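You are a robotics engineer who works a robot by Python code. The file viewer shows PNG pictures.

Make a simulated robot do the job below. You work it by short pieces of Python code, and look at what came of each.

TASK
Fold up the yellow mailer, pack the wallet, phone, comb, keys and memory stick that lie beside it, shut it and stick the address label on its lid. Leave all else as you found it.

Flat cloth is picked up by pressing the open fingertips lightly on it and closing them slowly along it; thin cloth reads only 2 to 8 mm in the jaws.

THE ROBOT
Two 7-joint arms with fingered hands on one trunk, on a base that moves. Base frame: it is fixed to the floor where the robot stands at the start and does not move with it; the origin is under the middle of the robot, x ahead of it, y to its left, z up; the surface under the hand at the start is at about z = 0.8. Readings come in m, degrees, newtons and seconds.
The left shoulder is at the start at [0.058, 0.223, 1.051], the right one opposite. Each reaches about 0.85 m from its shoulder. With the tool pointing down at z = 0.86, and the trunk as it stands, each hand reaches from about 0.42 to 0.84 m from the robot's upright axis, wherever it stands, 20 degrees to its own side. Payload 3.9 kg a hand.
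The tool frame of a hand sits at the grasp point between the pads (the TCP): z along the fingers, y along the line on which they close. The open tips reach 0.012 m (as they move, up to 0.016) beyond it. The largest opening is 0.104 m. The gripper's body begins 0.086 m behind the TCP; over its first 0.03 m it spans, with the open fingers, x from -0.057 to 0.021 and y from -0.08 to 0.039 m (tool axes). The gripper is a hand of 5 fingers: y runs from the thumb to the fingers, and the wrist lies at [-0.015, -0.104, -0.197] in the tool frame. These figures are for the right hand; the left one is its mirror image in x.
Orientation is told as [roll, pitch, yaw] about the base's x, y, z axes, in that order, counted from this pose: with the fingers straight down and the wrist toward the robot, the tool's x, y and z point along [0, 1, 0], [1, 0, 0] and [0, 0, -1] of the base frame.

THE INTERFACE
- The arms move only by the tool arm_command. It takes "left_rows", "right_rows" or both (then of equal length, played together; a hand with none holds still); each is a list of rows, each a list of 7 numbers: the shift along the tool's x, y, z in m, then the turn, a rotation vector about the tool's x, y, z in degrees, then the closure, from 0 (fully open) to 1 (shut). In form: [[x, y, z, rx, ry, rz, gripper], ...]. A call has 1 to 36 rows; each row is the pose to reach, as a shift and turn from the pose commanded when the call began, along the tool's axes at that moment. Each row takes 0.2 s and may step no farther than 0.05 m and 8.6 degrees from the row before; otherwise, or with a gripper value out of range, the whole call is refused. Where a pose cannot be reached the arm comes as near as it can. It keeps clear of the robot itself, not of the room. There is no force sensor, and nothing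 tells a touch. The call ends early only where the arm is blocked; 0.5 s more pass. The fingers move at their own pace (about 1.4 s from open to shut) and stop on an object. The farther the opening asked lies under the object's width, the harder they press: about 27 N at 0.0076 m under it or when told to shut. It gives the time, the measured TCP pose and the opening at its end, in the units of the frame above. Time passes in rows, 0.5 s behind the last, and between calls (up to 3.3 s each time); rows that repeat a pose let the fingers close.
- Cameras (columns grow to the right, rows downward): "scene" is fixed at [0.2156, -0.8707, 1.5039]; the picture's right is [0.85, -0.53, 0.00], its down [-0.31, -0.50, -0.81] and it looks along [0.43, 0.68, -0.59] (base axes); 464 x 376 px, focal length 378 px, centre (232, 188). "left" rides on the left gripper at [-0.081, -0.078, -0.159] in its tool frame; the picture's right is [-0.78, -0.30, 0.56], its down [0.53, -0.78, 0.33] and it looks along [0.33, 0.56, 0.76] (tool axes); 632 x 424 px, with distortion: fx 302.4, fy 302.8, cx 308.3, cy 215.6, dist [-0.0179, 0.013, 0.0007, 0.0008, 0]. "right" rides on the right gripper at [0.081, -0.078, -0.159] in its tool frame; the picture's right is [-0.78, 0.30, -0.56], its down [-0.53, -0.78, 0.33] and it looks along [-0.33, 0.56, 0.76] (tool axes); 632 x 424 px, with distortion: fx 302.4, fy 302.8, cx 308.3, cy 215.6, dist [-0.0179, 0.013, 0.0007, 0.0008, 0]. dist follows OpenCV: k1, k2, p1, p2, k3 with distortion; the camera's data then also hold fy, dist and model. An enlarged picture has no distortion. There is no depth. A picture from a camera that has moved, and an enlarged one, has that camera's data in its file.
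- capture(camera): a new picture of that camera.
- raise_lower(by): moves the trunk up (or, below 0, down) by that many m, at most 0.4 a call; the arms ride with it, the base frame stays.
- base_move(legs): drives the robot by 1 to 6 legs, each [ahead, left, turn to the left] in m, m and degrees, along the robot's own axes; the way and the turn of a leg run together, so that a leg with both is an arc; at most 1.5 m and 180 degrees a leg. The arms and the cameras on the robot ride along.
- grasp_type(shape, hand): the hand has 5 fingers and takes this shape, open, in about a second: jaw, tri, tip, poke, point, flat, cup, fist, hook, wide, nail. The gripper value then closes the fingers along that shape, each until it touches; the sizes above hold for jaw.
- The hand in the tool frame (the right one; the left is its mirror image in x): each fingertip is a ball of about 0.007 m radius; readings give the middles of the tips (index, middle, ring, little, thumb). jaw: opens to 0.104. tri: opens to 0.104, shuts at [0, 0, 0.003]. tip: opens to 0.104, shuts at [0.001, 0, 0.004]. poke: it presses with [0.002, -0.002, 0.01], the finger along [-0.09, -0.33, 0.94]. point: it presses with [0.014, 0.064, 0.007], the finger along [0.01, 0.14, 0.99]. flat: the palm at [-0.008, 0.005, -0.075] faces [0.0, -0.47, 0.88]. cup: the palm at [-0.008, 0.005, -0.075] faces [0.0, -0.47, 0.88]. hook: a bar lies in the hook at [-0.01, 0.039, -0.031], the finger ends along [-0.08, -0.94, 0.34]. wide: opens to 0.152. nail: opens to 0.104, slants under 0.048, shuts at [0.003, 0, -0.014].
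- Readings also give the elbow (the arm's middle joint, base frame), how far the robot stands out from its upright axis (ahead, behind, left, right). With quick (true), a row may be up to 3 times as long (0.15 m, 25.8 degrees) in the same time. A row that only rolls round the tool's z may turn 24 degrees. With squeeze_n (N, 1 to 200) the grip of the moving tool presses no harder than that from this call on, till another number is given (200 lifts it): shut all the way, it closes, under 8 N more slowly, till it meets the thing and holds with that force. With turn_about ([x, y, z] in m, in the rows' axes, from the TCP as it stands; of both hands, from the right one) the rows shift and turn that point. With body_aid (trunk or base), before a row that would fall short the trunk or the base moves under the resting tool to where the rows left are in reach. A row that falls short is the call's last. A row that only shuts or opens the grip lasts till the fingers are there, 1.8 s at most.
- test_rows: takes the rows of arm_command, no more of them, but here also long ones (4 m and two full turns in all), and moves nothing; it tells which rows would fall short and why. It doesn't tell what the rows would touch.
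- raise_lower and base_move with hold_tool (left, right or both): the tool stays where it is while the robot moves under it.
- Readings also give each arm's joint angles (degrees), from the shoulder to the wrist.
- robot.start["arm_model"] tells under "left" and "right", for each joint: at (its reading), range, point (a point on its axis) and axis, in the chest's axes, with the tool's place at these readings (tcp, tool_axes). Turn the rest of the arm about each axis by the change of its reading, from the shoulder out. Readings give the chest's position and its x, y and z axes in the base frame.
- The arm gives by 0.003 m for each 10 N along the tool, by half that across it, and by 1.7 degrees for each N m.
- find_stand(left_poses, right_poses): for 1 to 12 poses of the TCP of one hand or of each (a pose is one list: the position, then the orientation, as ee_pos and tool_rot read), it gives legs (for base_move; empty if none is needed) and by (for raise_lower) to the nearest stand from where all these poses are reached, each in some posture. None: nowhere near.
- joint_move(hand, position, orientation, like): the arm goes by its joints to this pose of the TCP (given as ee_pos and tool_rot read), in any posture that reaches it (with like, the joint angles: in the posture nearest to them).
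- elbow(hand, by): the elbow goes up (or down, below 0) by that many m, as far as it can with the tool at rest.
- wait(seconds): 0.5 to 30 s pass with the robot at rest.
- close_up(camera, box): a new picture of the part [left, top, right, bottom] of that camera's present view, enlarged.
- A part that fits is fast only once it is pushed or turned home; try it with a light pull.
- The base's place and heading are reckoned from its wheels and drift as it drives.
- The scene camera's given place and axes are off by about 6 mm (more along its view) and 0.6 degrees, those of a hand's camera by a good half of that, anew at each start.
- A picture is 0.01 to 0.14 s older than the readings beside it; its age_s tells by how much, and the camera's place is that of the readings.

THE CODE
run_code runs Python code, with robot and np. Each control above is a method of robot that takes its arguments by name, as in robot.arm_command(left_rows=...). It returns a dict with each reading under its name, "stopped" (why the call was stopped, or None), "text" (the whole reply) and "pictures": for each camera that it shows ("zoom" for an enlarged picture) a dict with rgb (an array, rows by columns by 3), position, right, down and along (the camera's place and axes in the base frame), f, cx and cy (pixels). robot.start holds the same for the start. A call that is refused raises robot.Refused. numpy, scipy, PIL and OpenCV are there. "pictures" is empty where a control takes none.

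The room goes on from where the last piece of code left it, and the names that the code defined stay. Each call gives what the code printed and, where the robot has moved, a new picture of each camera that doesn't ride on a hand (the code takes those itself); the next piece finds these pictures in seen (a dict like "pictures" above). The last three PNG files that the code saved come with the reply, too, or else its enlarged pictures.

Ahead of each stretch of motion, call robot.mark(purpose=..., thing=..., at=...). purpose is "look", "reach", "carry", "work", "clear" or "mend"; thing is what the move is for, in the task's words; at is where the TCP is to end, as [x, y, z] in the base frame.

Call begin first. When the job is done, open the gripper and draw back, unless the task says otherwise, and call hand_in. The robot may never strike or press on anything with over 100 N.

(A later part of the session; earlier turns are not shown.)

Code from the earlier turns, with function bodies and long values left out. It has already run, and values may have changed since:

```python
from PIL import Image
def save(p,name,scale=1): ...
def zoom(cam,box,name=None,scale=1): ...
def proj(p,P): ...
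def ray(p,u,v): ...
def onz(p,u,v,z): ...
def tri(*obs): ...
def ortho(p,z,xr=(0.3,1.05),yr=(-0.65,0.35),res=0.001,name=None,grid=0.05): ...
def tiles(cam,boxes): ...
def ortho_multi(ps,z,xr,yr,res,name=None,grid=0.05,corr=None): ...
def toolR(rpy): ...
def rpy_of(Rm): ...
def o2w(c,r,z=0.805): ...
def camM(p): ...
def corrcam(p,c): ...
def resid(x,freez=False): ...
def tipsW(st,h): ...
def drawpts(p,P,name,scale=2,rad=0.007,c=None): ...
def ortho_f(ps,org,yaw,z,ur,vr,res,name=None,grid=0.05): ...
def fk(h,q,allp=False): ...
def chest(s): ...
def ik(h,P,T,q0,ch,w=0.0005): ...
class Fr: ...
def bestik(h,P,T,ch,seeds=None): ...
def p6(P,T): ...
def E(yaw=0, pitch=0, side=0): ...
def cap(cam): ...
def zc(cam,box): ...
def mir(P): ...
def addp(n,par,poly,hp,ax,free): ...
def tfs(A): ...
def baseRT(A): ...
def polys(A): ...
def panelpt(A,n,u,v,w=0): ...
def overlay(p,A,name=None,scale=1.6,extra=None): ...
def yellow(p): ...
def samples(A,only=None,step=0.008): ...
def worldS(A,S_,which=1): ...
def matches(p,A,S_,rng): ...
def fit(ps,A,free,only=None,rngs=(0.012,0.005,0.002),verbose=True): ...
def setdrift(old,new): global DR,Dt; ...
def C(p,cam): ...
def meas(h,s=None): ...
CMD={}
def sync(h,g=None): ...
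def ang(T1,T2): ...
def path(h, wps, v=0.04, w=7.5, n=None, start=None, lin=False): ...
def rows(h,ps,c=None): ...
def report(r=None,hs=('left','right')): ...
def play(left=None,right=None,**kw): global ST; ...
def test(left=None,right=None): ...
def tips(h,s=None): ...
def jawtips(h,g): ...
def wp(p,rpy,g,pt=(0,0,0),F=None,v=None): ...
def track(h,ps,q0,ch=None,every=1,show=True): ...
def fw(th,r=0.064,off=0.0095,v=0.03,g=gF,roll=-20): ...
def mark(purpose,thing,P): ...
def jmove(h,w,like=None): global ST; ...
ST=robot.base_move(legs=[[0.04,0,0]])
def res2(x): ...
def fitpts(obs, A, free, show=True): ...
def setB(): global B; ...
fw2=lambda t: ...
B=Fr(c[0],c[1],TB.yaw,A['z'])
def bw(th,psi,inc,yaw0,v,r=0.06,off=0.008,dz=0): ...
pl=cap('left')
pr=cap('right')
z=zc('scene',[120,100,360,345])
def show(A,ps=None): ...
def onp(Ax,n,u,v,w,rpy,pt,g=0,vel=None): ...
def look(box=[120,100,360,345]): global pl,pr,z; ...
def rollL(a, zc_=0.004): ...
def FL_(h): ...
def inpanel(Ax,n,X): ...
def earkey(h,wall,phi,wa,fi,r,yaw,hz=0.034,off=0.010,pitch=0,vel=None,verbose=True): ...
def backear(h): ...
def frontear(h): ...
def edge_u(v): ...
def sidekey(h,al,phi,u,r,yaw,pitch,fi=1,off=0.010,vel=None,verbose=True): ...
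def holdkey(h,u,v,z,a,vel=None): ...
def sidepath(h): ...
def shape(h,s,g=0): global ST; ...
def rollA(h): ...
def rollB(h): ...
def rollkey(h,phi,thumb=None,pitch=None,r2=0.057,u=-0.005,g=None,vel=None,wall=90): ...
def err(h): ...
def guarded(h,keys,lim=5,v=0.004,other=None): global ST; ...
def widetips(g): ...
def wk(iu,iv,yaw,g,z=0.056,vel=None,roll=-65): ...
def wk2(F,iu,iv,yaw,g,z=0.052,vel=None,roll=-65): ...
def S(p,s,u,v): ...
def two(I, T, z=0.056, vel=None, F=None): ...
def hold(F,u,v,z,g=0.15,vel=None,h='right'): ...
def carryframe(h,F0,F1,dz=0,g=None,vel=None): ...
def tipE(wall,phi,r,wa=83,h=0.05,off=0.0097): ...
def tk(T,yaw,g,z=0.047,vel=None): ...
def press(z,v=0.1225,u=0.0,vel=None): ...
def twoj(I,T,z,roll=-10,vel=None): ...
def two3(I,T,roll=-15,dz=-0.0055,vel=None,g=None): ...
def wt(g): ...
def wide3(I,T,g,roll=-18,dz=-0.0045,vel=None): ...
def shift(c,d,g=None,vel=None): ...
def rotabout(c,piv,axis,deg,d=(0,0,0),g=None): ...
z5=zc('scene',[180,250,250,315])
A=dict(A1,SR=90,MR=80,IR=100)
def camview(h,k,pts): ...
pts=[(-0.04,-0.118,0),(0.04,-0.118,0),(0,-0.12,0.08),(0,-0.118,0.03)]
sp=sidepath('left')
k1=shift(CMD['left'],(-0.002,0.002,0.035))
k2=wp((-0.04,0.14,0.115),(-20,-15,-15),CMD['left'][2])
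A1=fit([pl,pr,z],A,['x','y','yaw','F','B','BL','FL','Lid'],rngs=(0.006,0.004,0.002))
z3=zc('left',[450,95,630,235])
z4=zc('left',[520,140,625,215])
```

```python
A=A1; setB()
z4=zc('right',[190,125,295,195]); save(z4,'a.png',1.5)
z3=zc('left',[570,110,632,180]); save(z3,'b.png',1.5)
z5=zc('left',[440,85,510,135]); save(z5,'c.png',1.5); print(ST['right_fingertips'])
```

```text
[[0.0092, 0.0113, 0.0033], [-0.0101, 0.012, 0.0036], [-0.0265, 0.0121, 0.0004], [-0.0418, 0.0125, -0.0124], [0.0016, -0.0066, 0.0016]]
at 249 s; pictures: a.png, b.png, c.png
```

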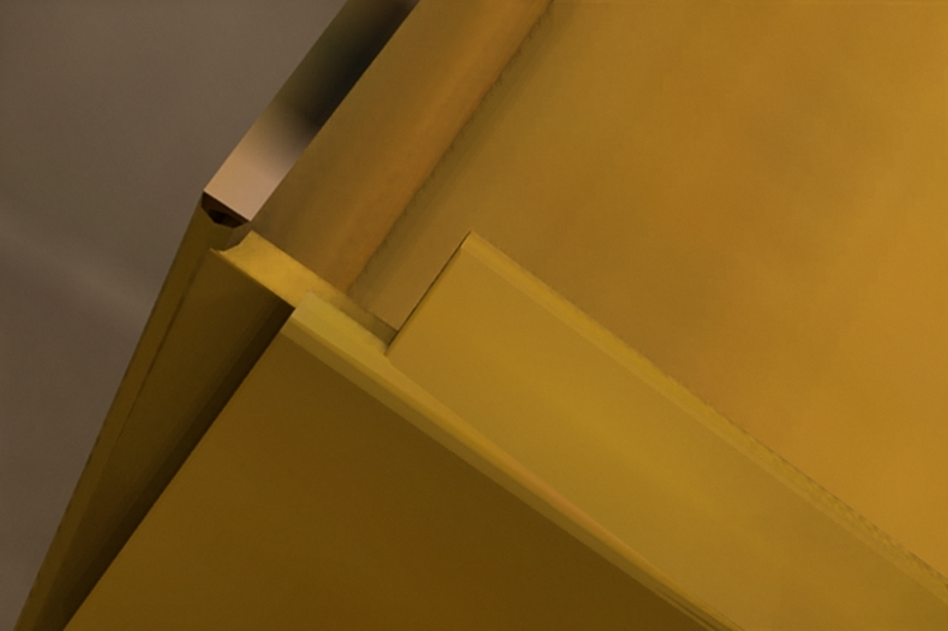

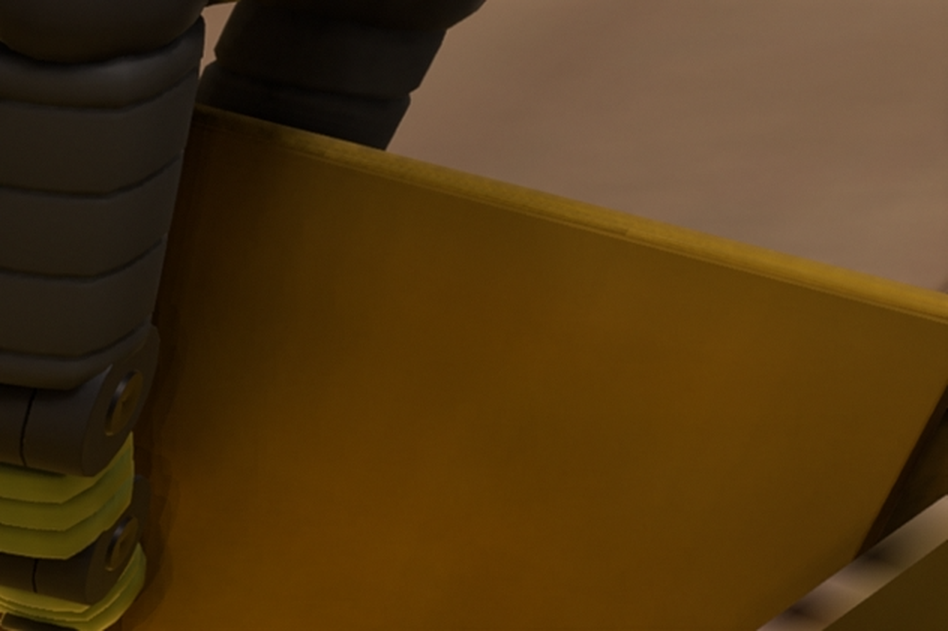

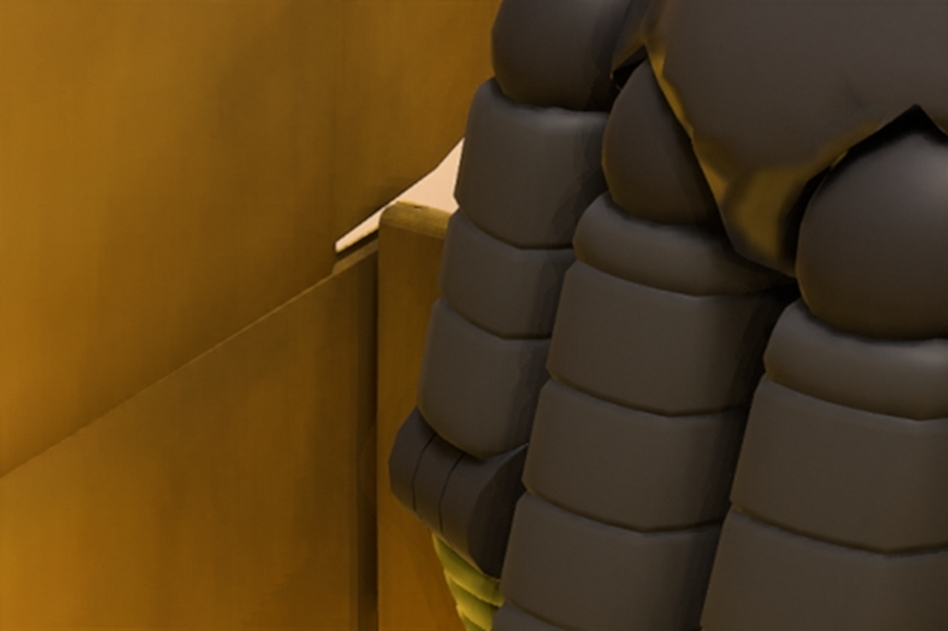

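```python
P,T,g=CMD['right']; p0=B.b(P); y0=rpy_of(B.R.T@T); print(p0,y0)
mark('work','mailer',B.w(p0+[0,0,-0.010]))
ok=guarded('right',[wp(p0+[0,0,-0.005],(0,4,y0[2]),1.0),wp(p0+[0,0,-0.010],(0,8,y0[2]),1.0)],lim=11,v=0.003)
z4=zc('left',[520,140,625,215]); save(z4,'b.png',1.5)
z3=zc('left',[450,95,630,235]); save(z3,'a.png',1.5)
z5=zc('right',[160,110,330,225]); save(z5,'c.png',1.5); print(ST['right_fingertips'])
```

```text
[-0.0042 -0.1237  0.027 ] [ 0.      0.     91.9027]
t 250.2 tcp [-0.0021 -0.1233  0.0276] err [2.1 0.4 5.6] gap 0.0101 mid tip [ 0.0076 -0.1117  0.0244] thumb [-0.0035 -0.13    0.0264]
t 251.2 tcp [-0.0031 -0.1227  0.0271] err [ 1.1  1.  10.1] gap 0.0102 mid tip [ 0.0067 -0.1113  0.0231] thumb [-0.003  -0.131   0.0265]
[[0.008, 0.0096, 0.0026], [-0.01, 0.0115, 0.0026], [-0.0285, 0.0097, -0.001], [-0.0431, 0.009, -0.0117], [0.0002, -0.0082, 0.0017]]
at 251 s; pictures: scene, b.png, a.png, c.png
```

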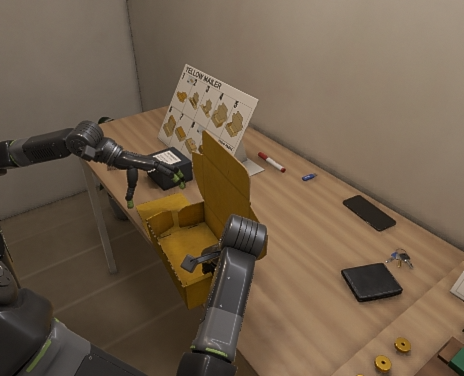

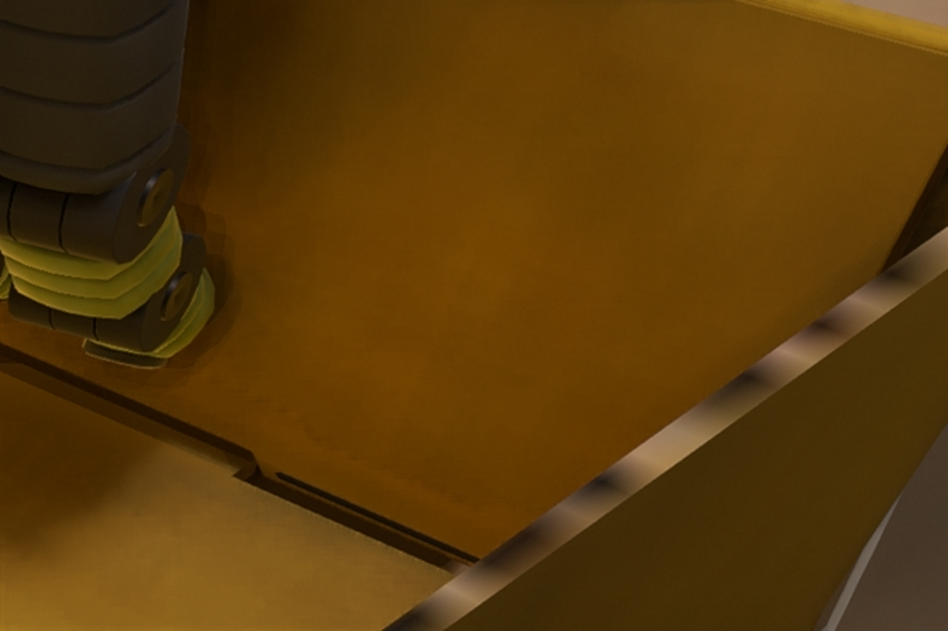

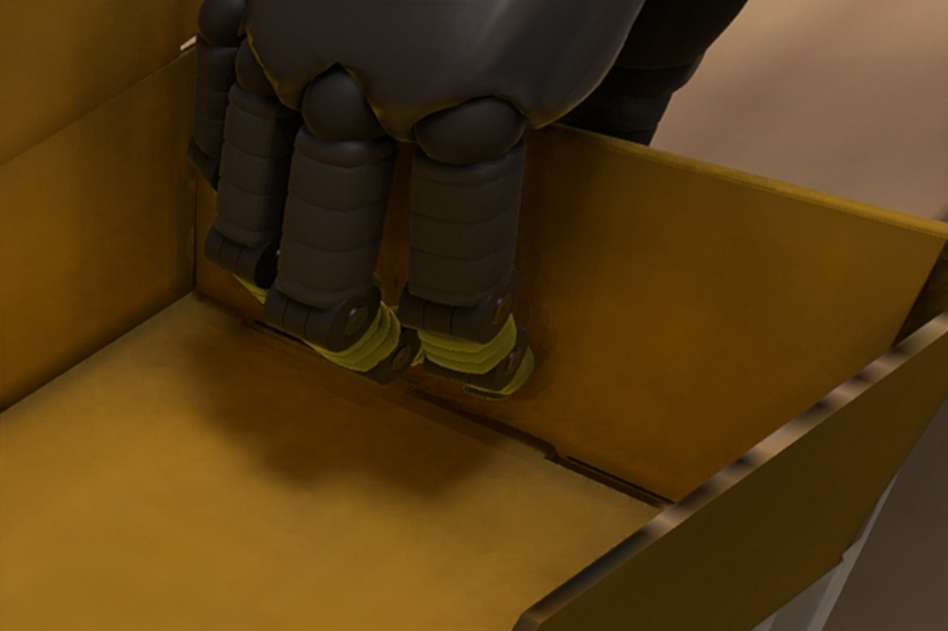

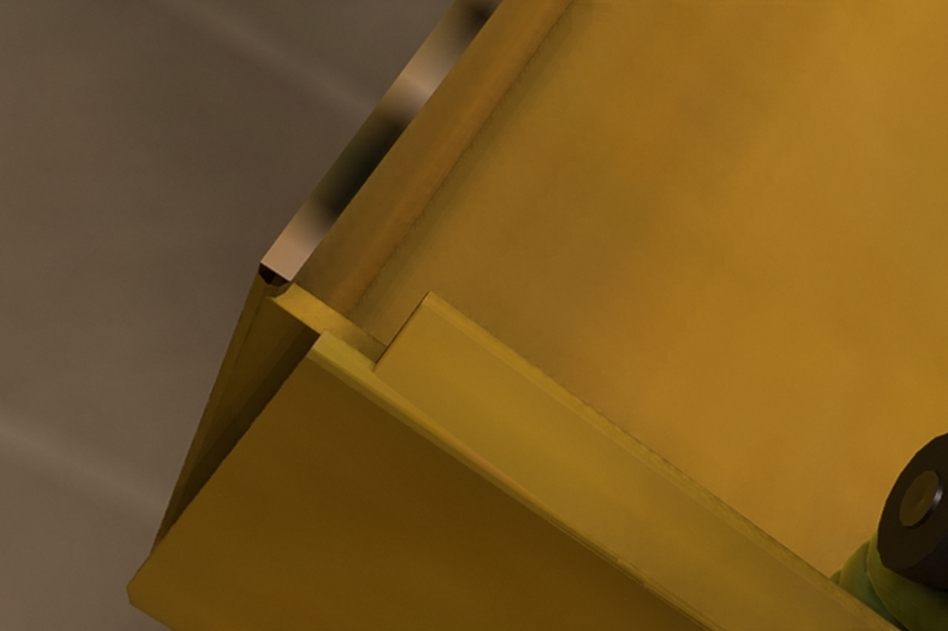

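```python
def onplane(p,u,v,axis,val):
    o,d=ray(p,u,v); o=B.b(o); d=B.R.T@d; return o+d*(val-o[axis])/d[axis]
s=onplane(*S(z4,1.5,233,476),2,0.0); print('slot corner',s)
s2=onplane(*S(z4,1.5,450,572),2,0.0); print('slot edge',s2)
for nm,uv in (('tab bottom L',(260,472)),('tab bottom R',(466,566)),('panel edge',(250,453)),('panel edge2',(10,345)),('line',(278,474)),('shadow',(240,465))):
    print(nm,[np.round(onplane(*S(z4,1.5,*uv),1,s[1]-dv)-[0,s[1],0],4).tolist() for dv in(0.0005,0.0013,0.0025)])
z6=zc('left',[535,178,580,212]); im=z6['rgb'].astype(float); im=np.clip((im/255)**0.55*300,0,255).astype(np.uint8); Image.fromarray(im).resize((int(im.shape[1]*1.5),int(im.shape[0]*1.5))).save('a.png')
```

```text
slot corner [-0.0265 -0.117   0.    ]
slot edge [-0.0515 -0.117   0.    ]
tab bottom L [[-0.029, -0.0005, 0.0019], [-0.0286, -0.0013, 0.0011], [-0.028, -0.0025, -0.0001]]
tab bottom R [[-0.0526, -0.0005, 0.0013], [-0.0523, -0.0013, 0.0005], [-0.0518, -0.0025, -0.0007]]
panel edge [[-0.0274, -0.0005, 0.0041], [-0.027, -0.0013, 0.0033], [-0.0264, -0.0025, 0.0021]]
panel edge2 [[0.0039, -0.0005, 0.0048], [0.0044, -0.0013, 0.004], [0.0051, -0.0025, 0.0028]]
line [[-0.031, -0.0005, 0.0028], [-0.0306, -0.0013, 0.002], [-0.03, -0.0025, 0.0008]]
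shadow [[-0.0266, -0.0005, 0.0016], [-0.0262, -0.0013, 0.0008], [-0.0256, -0.0025, -0.0004]]
at 251 s; pictures: a.png
```

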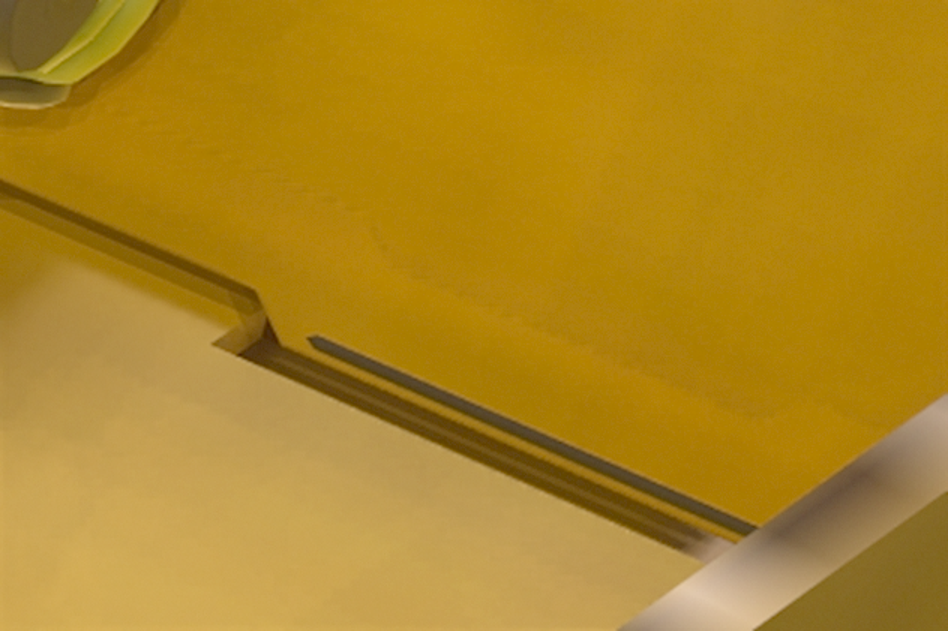

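```python
gw=1-0.066/0.152
def tk3(T,rpy,g,dz=-0.0045,vel=None): return wp((T[0],T[1],T[2]+dz),rpy,g,widetips(g)[1],v=vel)
A=fit([cap('left'),cap('right'),zc('scene',[120,100,360,345])],A,['x','y','yaw','F','B'],rngs=(0.004,0.002)); setB()
rp=(-22,0,-8)
kA=tk3((-0.102,0.02,0.112),rp,gw); kB=tk3((-0.103,-0.040,0.098),rp,gw); kC=tk3((-0.102,-0.042,0.066),rp,gw,vel=0.02)
pL=path('left',[kA,kB,kC],v=0.03)
print(B.b(kC[0]+jawtips('left',0.37)@kC[1].T), camview('left',kC,pts))
q=track('left',pL,ST['left_joint angles'],every=3)
P,T,g=CMD['right']; kr=wp(B.b(P)+[0,0,0.0065],(0,0,rpy_of(B.R.T@T)[2]),1.0)
pR=path('right',[kr],n=4); test(pL,pR)
```

```text
{'x': 0.5061, 'y': -0.2677, 'yaw': -3.9565, 'F': 85.3331, 'B': 89.9455} n 309 med mm 0.68
[[-0.0238 -0.0587  0.0636]
 [-0.0216 -0.0433  0.0566]
 [-0.0183 -0.0267  0.0541]
 [-0.0166 -0.0067  0.0637]
 [-0.1027 -0.0416  0.0623]] (array([-0.142, -0.051,  0.242]), [[390.0, 236.0], [345.0, 176.0], [360.0, 142.0], [363.0, 184.0]])
0 [ 20.  46. -29. 129.  46. -60.  35.] err 0.000 0.0 margin 15 elbow [-0.39  0.4   0.17] wrist [-0.17  0.22  0.27]
3 [ 29.  29. -40. 129.  34. -82.  50.] err 0.000 0.0 margin 15 elbow [-0.32  0.33  0.13] wrist [-0.16  0.12  0.29]
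6 [ 29.  19. -49. 124.  24. -84.  54.] err 0.000 0.0 margin 20 elbow [-0.3   0.27  0.11] wrist [-0.15  0.06  0.26]
7 [ 27.  19. -50. 122.  22. -80.  54.] err 0.000 0.0 margin 22 elbow [-0.31  0.28  0.11] wrist [-0.15  0.06  0.24]
8 rows: every row is in reach
left fingertips at the last pose, as now bent (base frame): [[0.508, -0.328, 0.881], [0.512, -0.313, 0.873], [0.517, -0.296, 0.871], [0.518, -0.273, 0.883], [0.373, -0.293, 0.878]]
right fingertips at the last pose, as now bent (base frame): [[0.486, -0.382, 0.825], [0.504, -0.382, 0.826], [0.522, -0.384, 0.829], [0.537, -0.385, 0.84], [0.493, -0.401, 0.827]]
at 251 s; pictures: scene, 535_zoom.png
```

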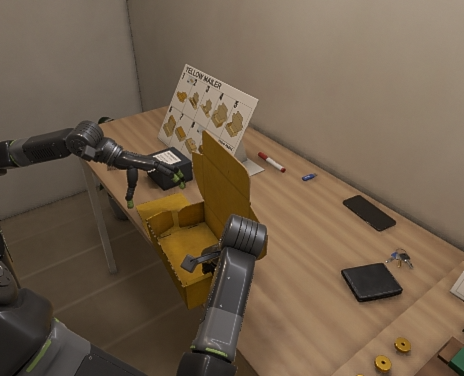

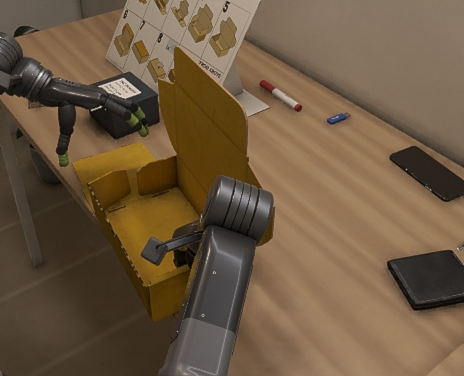

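```python
import inspect
look(); show(A)
print(A)
print(len(pL),len(pR))
report()
```

```text
{'x': np.float64(0.5061076556246754), 'y': np.float64(-0.2677483665242458), 'yaw': np.float64(-3.956474455556438), 'z': 0.8036, 'F': np.float64(85.33311767612338), 'B': np.float64(89.94553676284906), 'BR': np.float64(95.36406104558486), 'pitch': 0, 'Lid': np.float64(0.32663562788903017), 'DR': 0, 'FR': np.float64(98.61139859561835), 'SR': 90, 'MR': 80, 'IR': 100, 'roll': 0, 'BL': np.float64(83.48080916893403), 'FL': np.float64(77.91686259225241), 'SL': 0}
8 4
left box [-0.0439  0.1371  0.1201] rpy [-20.6 -16.1 -14. ] err mm [-1.  -1.3  5.1] deg 1.2 gap 0.1255 q [ 16.  52. -25. 128.  52. -51.  29.]
right box [-0.0034 -0.1241  0.0271] rpy [-0.5  7.4 91.4] err mm [ 1.1  1.  10.1] deg 0.9 gap 0.0102 q [  32.   28.  -33.  102. -118.   90.  138.]
at 251 s; pictures: a.png, b.png, c.png
```

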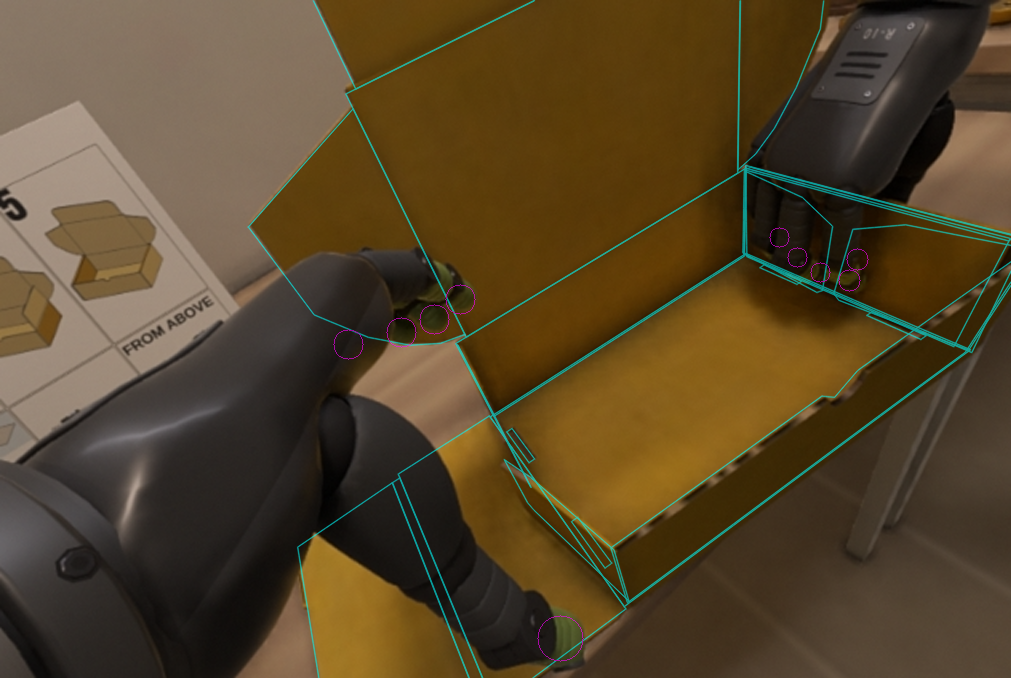

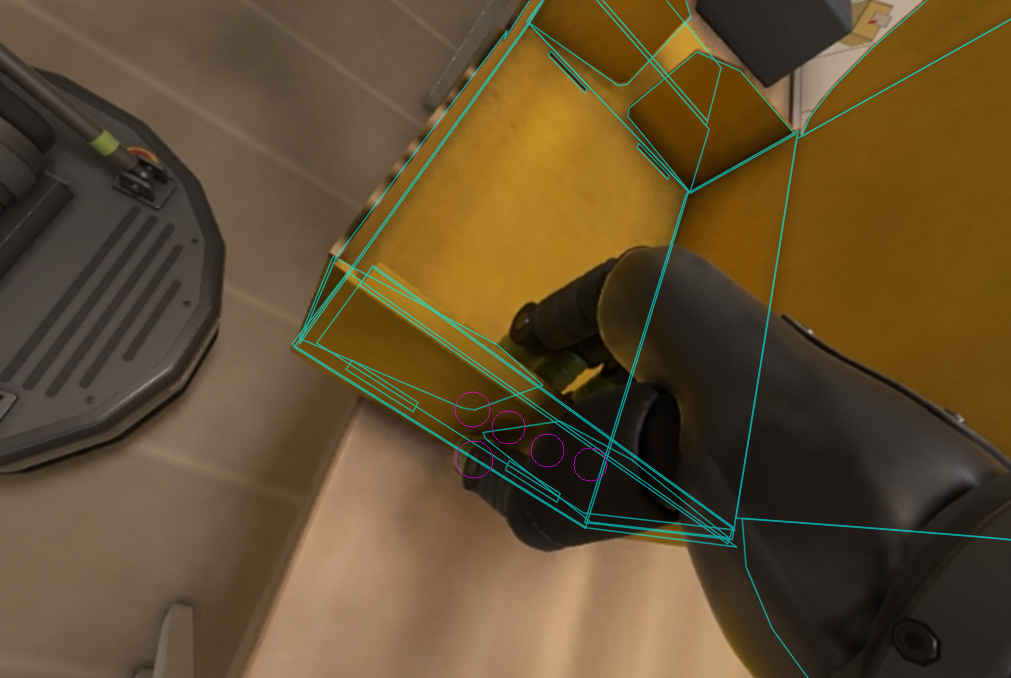

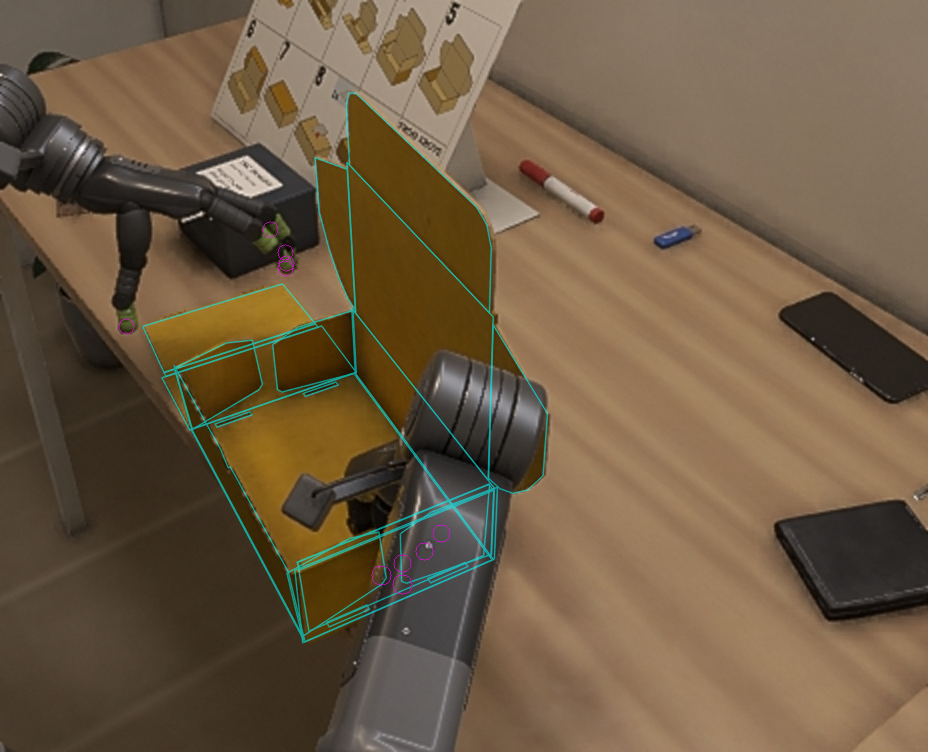

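```python
for k in pL:
    X=k[0]+widetips(k[2])[0][None]@k[1].T if False else None
    print(B.b(k[0]),np.round(rpy_of(B.R.T@k[1]),1),round(k[2],3))
print(widetips(gw))
for k in pR: print(B.b(k[0]),np.round(rpy_of(B.R.T@k[1]),1),round(k[2],3))
z1=zc('left',[440,80,632,230]); z2=zc('right',[170,130,370,280])
save(z1,'a.png'); save(z2,'b.png')
```

```text
[-0.0496  0.1093  0.1147] [-20.6 -11.5 -12.7] 0.264
[-0.0551  0.0804  0.1139] [-21.2  -8.  -11.2] 0.357
[-0.0592  0.0515  0.1127] [-21.6  -4.4  -9.8] 0.45
[-0.0618  0.0228  0.1109] [-21.9  -0.9  -8.3] 0.543
[-0.063  -0.0103  0.1075] [-22.   0.  -8.] 0.566
[-0.0633 -0.0407  0.0999] [-22.   0.  -8.] 0.566
[-0.0631 -0.0456  0.087 ] [-22.   0.  -8.] 0.566
[-0.0622 -0.0464  0.0645] [-22.   0.  -8.] 0.566
[[-0.006   0.04    0.0032]
 [ 0.     -0.04    0.0032]]
[-0.0045 -0.1251  0.0186] [ 0.   6.  91.8] 1.0
[-0.0045 -0.1251  0.0202] [ 0.   4.  91.8] 1.0
[-0.0045 -0.1251  0.0219] [ 0.   2.  91.8] 1.0
[-0.0045 -0.1251  0.0235] [ 0.   0.  91.8] 1.0
at 251 s; pictures: a.png, b.png
```

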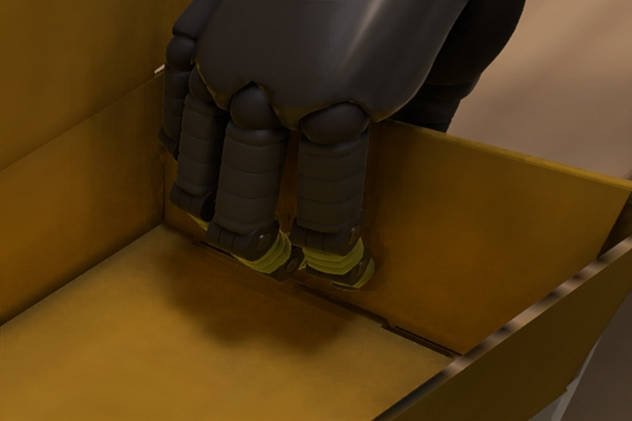

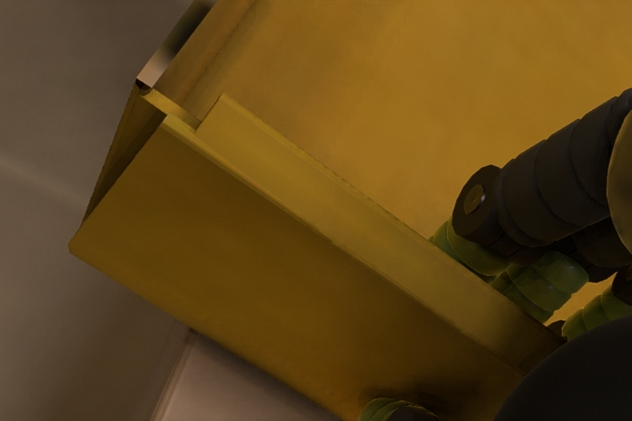

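```python
mark('reach','mailer front wall',pL[-1][0])
r=play(pL,pR)
look(); show(A)
print(B.b(tips('left')))
```

```text
["left joints allow a turn about the tool's z of: [230.0, -50.0]", "right joints allow a turn about the tool's z of: [50.0, -170.0]"]
t 253.3
left box [-0.061  -0.0453  0.071 ] rpy [-22.6  -0.5  -8.1] err mm [1.2 1.1 6.5] deg 0.8 gap 0.0654 q [ 27.  20. -49. 124.  22. -80.  54.]
right box [-0.0036 -0.1252  0.0272] rpy [-0.1 -0.2 92.1] err mm [ 0.9 -0.1  3.7] deg 0.3 gap 0.0101 q [  29.   29.  -29.  102. -112.   85.  133.]
[[-0.022  -0.0588  0.0698]
 [-0.0206 -0.0426  0.0642]
 [-0.0168 -0.0266  0.0614]
 [-0.013  -0.0078  0.0668]
 [-0.1016 -0.0402  0.0679]]
at 253 s; pictures: scene, a.png, b.png, c.png
```

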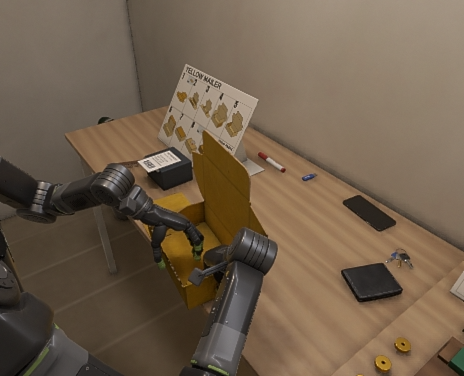

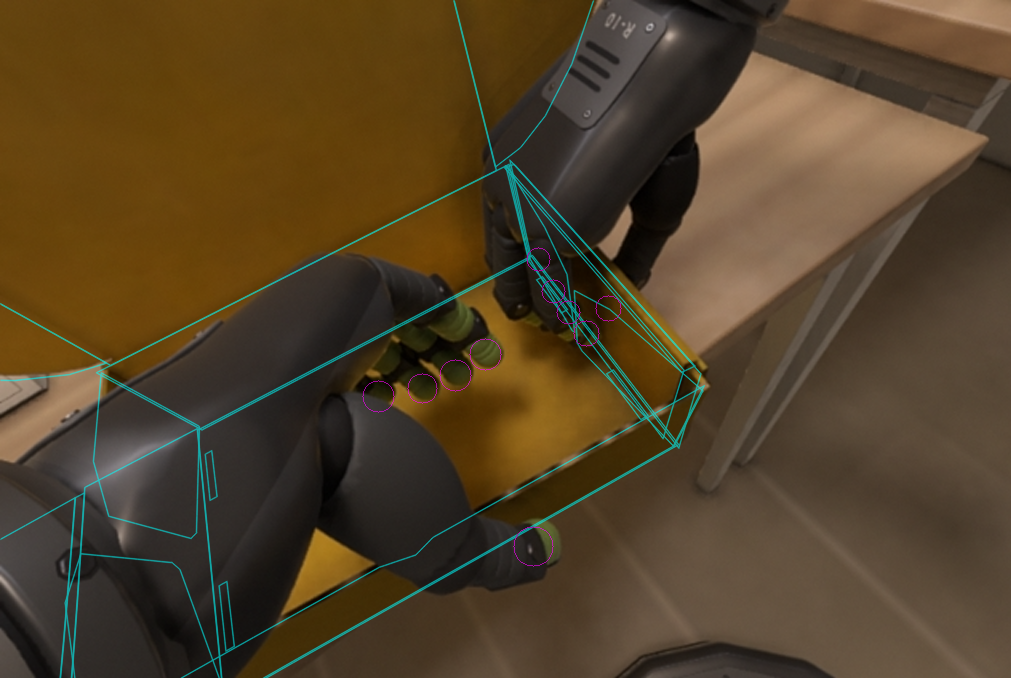

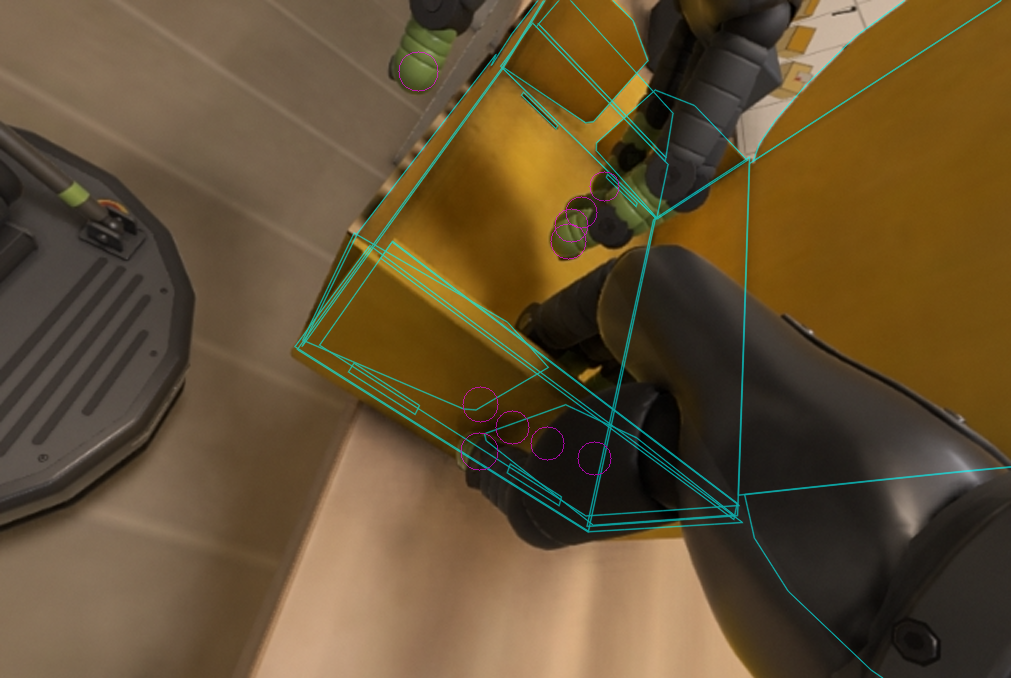

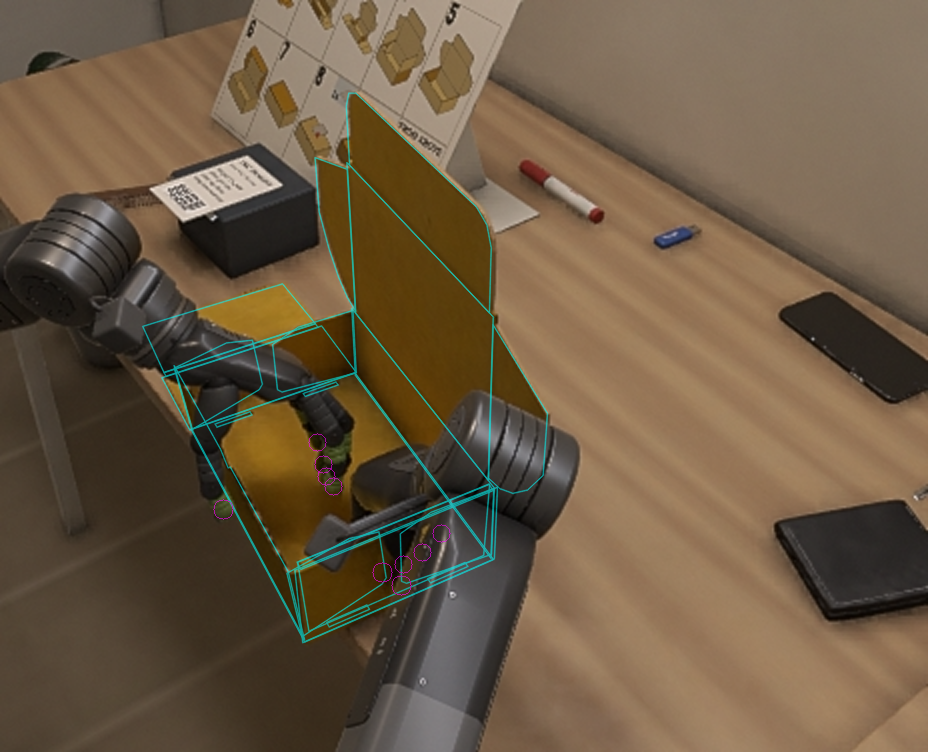

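```python
z1=zc('left',[400,200,470,260]); z2=zc('left',[345,200,440,290]); z3=zc('right',[200,125,290,205])
save(z1,'a.png'); save(z2,'b.png'); save(z3,'c.png')
```

```text
at 253 s; pictures: a.png, b.png, c.png
```

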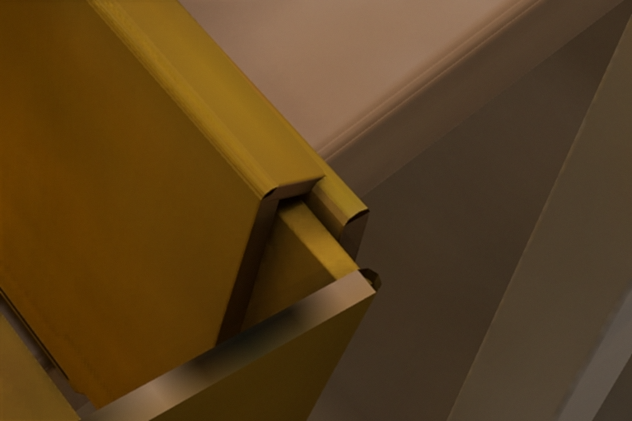

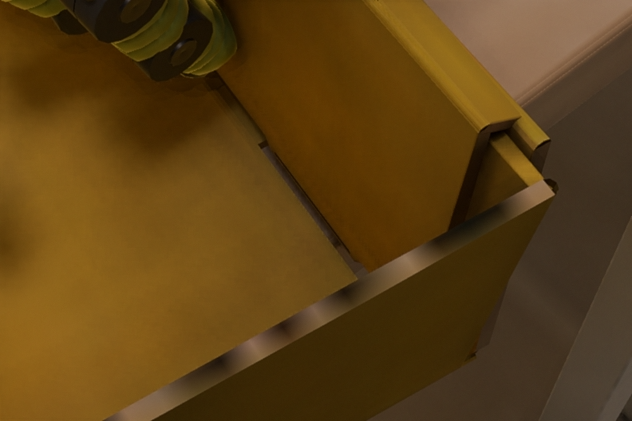

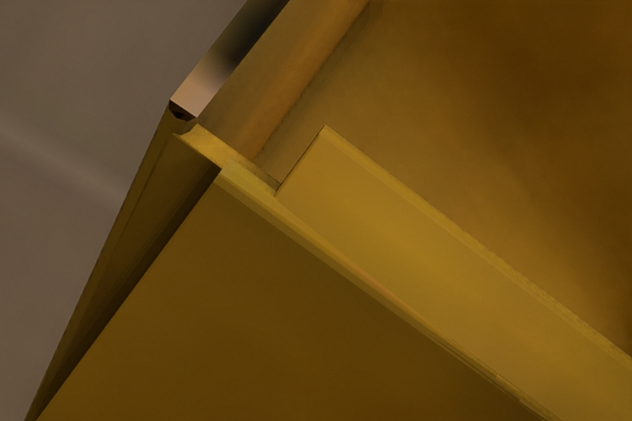

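```python
c=CMD['left']
k1=shift(c,(0.0075,-0.012,0),vel=0.008); k2=shift(c,(0.015,-0.012,0),vel=0.003)
mark('work','mailer front wall',k2[0])
r=play(right=[CMD['right']],squeeze_n=10)
r=play(left=path('left',[k1,k2]))
print(B.b(tips('left')))
look(); show(A)
z2=zc('left',[345,190,460,290]); save(z2,'c.png')
```

```text
["right joints allow a turn about the tool's z of: [50.0, -170.0]"]
t 254.1
left box [-0.0619 -0.0454  0.0695] rpy [-22.7  -0.5  -8.1] err mm [0.3 1.  5. ] deg 0.9 gap 0.0658 q [ 27.  20. -49. 124.  22. -80.  54.]
right box [-0.0037 -0.1248  0.0269] rpy [-0.1 -0.3 92. ] err mm [0.8 0.3 3.4] deg 0.3 gap 0.0118 q [  29.   29.  -29.  102. -112.   85.  133.]
["left joints allow a turn about the tool's z of: [230.0, -50.0]"]
t 255.7
left box [-0.0461 -0.0576  0.073 ] rpy [-22.7  -0.5  -8.1] err mm [1.1 0.8 8.5] deg 0.9 gap 0.067 q [ 29.  18. -50. 120.  22. -80.  54.]
right box [-0.0036 -0.1252  0.0261] rpy [-0.1 -0.3 91.8] err mm [ 0.9 -0.1  2.6] deg 0.3 gap 0.0111 q [  28.   29.  -29.  102. -112.   85.  133.]
[[-0.0072 -0.0711  0.0718]
 [-0.0057 -0.0549  0.0662]
 [-0.0019 -0.0389  0.0633]
 [ 0.0019 -0.0201  0.0688]
 [-0.0903 -0.0521  0.0705]]
at 256 s; pictures: scene, a.png, b.png, c.png
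```

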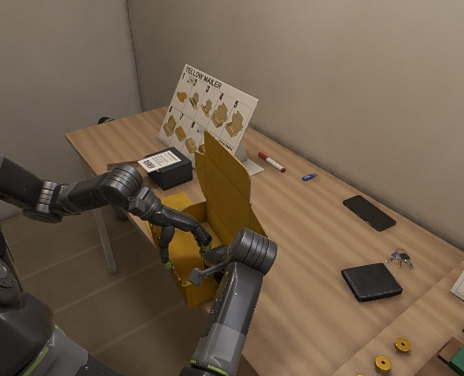

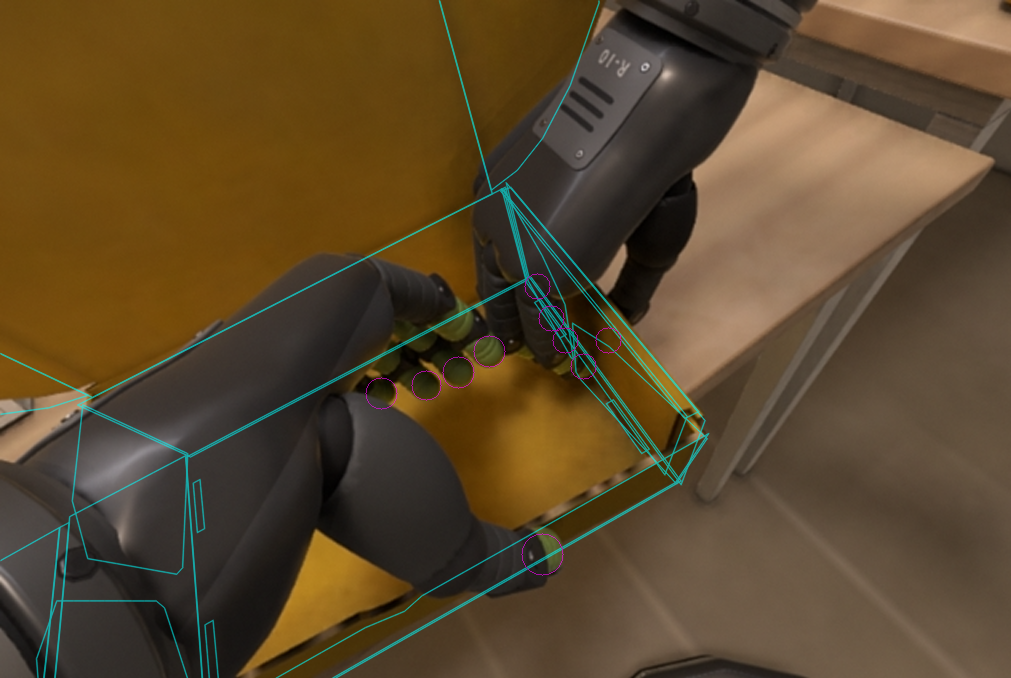

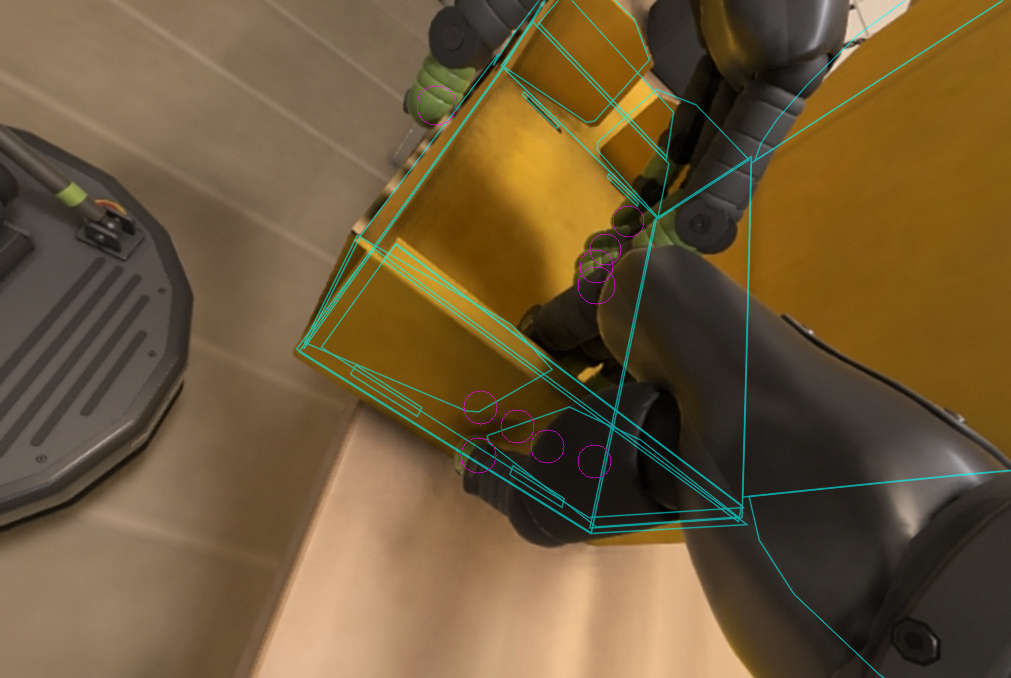

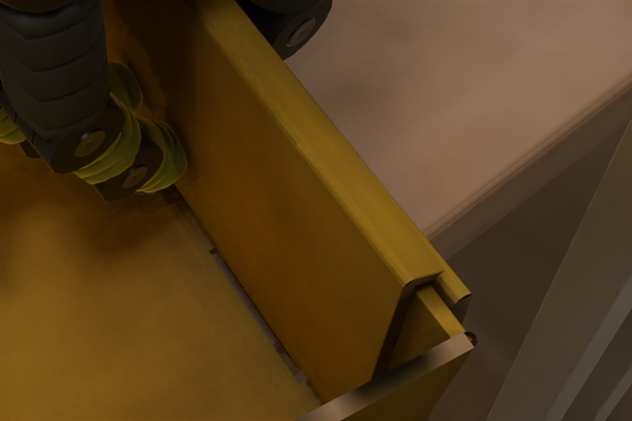

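```python
A2=fit([pl,pr,z],A,['x','y','yaw','F','B'])
print({k:round(float(v),4) for k,v in A2.items()})
z3=zc('right',[200,30,330,190]); save(z3,'a.png')
z4=zc('left',[280,290,400,390]); save(z4,'b.png')
overlay(z,A2,'c.png',2,extra=np.r_[tips('right'),tips('left')])
print(ST['text'])
```

```text
{'x': 0.5101, 'y': -0.2701, 'yaw': -5.0856, 'F': 83.8165, 'B': 90.3762} n 205 med mm 0.45
{'x': 0.5101, 'y': -0.2701, 'yaw': -5.0856, 'z': 0.8036, 'F': 83.8165, 'B': 90.3762, 'BR': 95.3641, 'pitch': 0.0, 'Lid': 0.3266, 'DR': 0.0, 'FR': 98.6114, 'SR': 90.0, 'MR': 80.0, 'IR': 100.0, 'roll': 0.0, 'BL': 83.4808, 'FL': 77.9169, 'SL': 0.0}
t: 255.7
left_ee_pos: [0.4561, -0.322, 0.8766]
left_tool_rot: [-22.7, -0.5, -12.1]
left_finger_gap: 0.067
left_shape: wide
left_fingertips: [[-0.0067, 0.0405, 0.0045], [0.0105, 0.0396, 0.0034], [0.0267, 0.0411, -0.0003], [0.0423, 0.0422, -0.0127], [0.0001, -0.0445, 0.0023]]
left_joint angles: [29.3, 17.6, -50.3, 120.0, 22.3, -79.5, 53.8]
left_elbow: [0.2293, 0.0187, 0.9151]
right_ee_pos: [0.4939, -0.3924, 0.8297]
right_tool_rot: [-0.1, -0.3, 87.8]
right_finger_gap: 0.0111
right_shape: jaw
right_fingertips: [[0.006, 0.0118, 0.0045], [-0.011, 0.0119, 0.0014], [-0.0272, 0.011, 0.0004], [-0.0424, 0.0095, -0.0121], [0.0009, -0.0071, 0.0028]]
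right_joint angles: [28.4, 29.3, -28.7, 102.4, -112.4, 85.0, 133.4]
right_elbow: [0.2646, -0.6619, 0.9374]
left joints allow a turn about the tool's z of: [230.0, -50.0]
trunk travel left (down, up): [-0.304, 0.088]
robot x, y, heading: [0.0763, -0.3005, 4.1]
stands out: [0.475, 0.366, 0.379, 0.453]
chest position: [0.055, -0.3024, 1.1897]
chest axes: [[0.9969, 0.0726, -0.029], [-0.0727, 0.9974, 0.0002], [0.029, 0.0019, 0.9996]]
at 256 s; pictures: a.png, b.png, c.png
```

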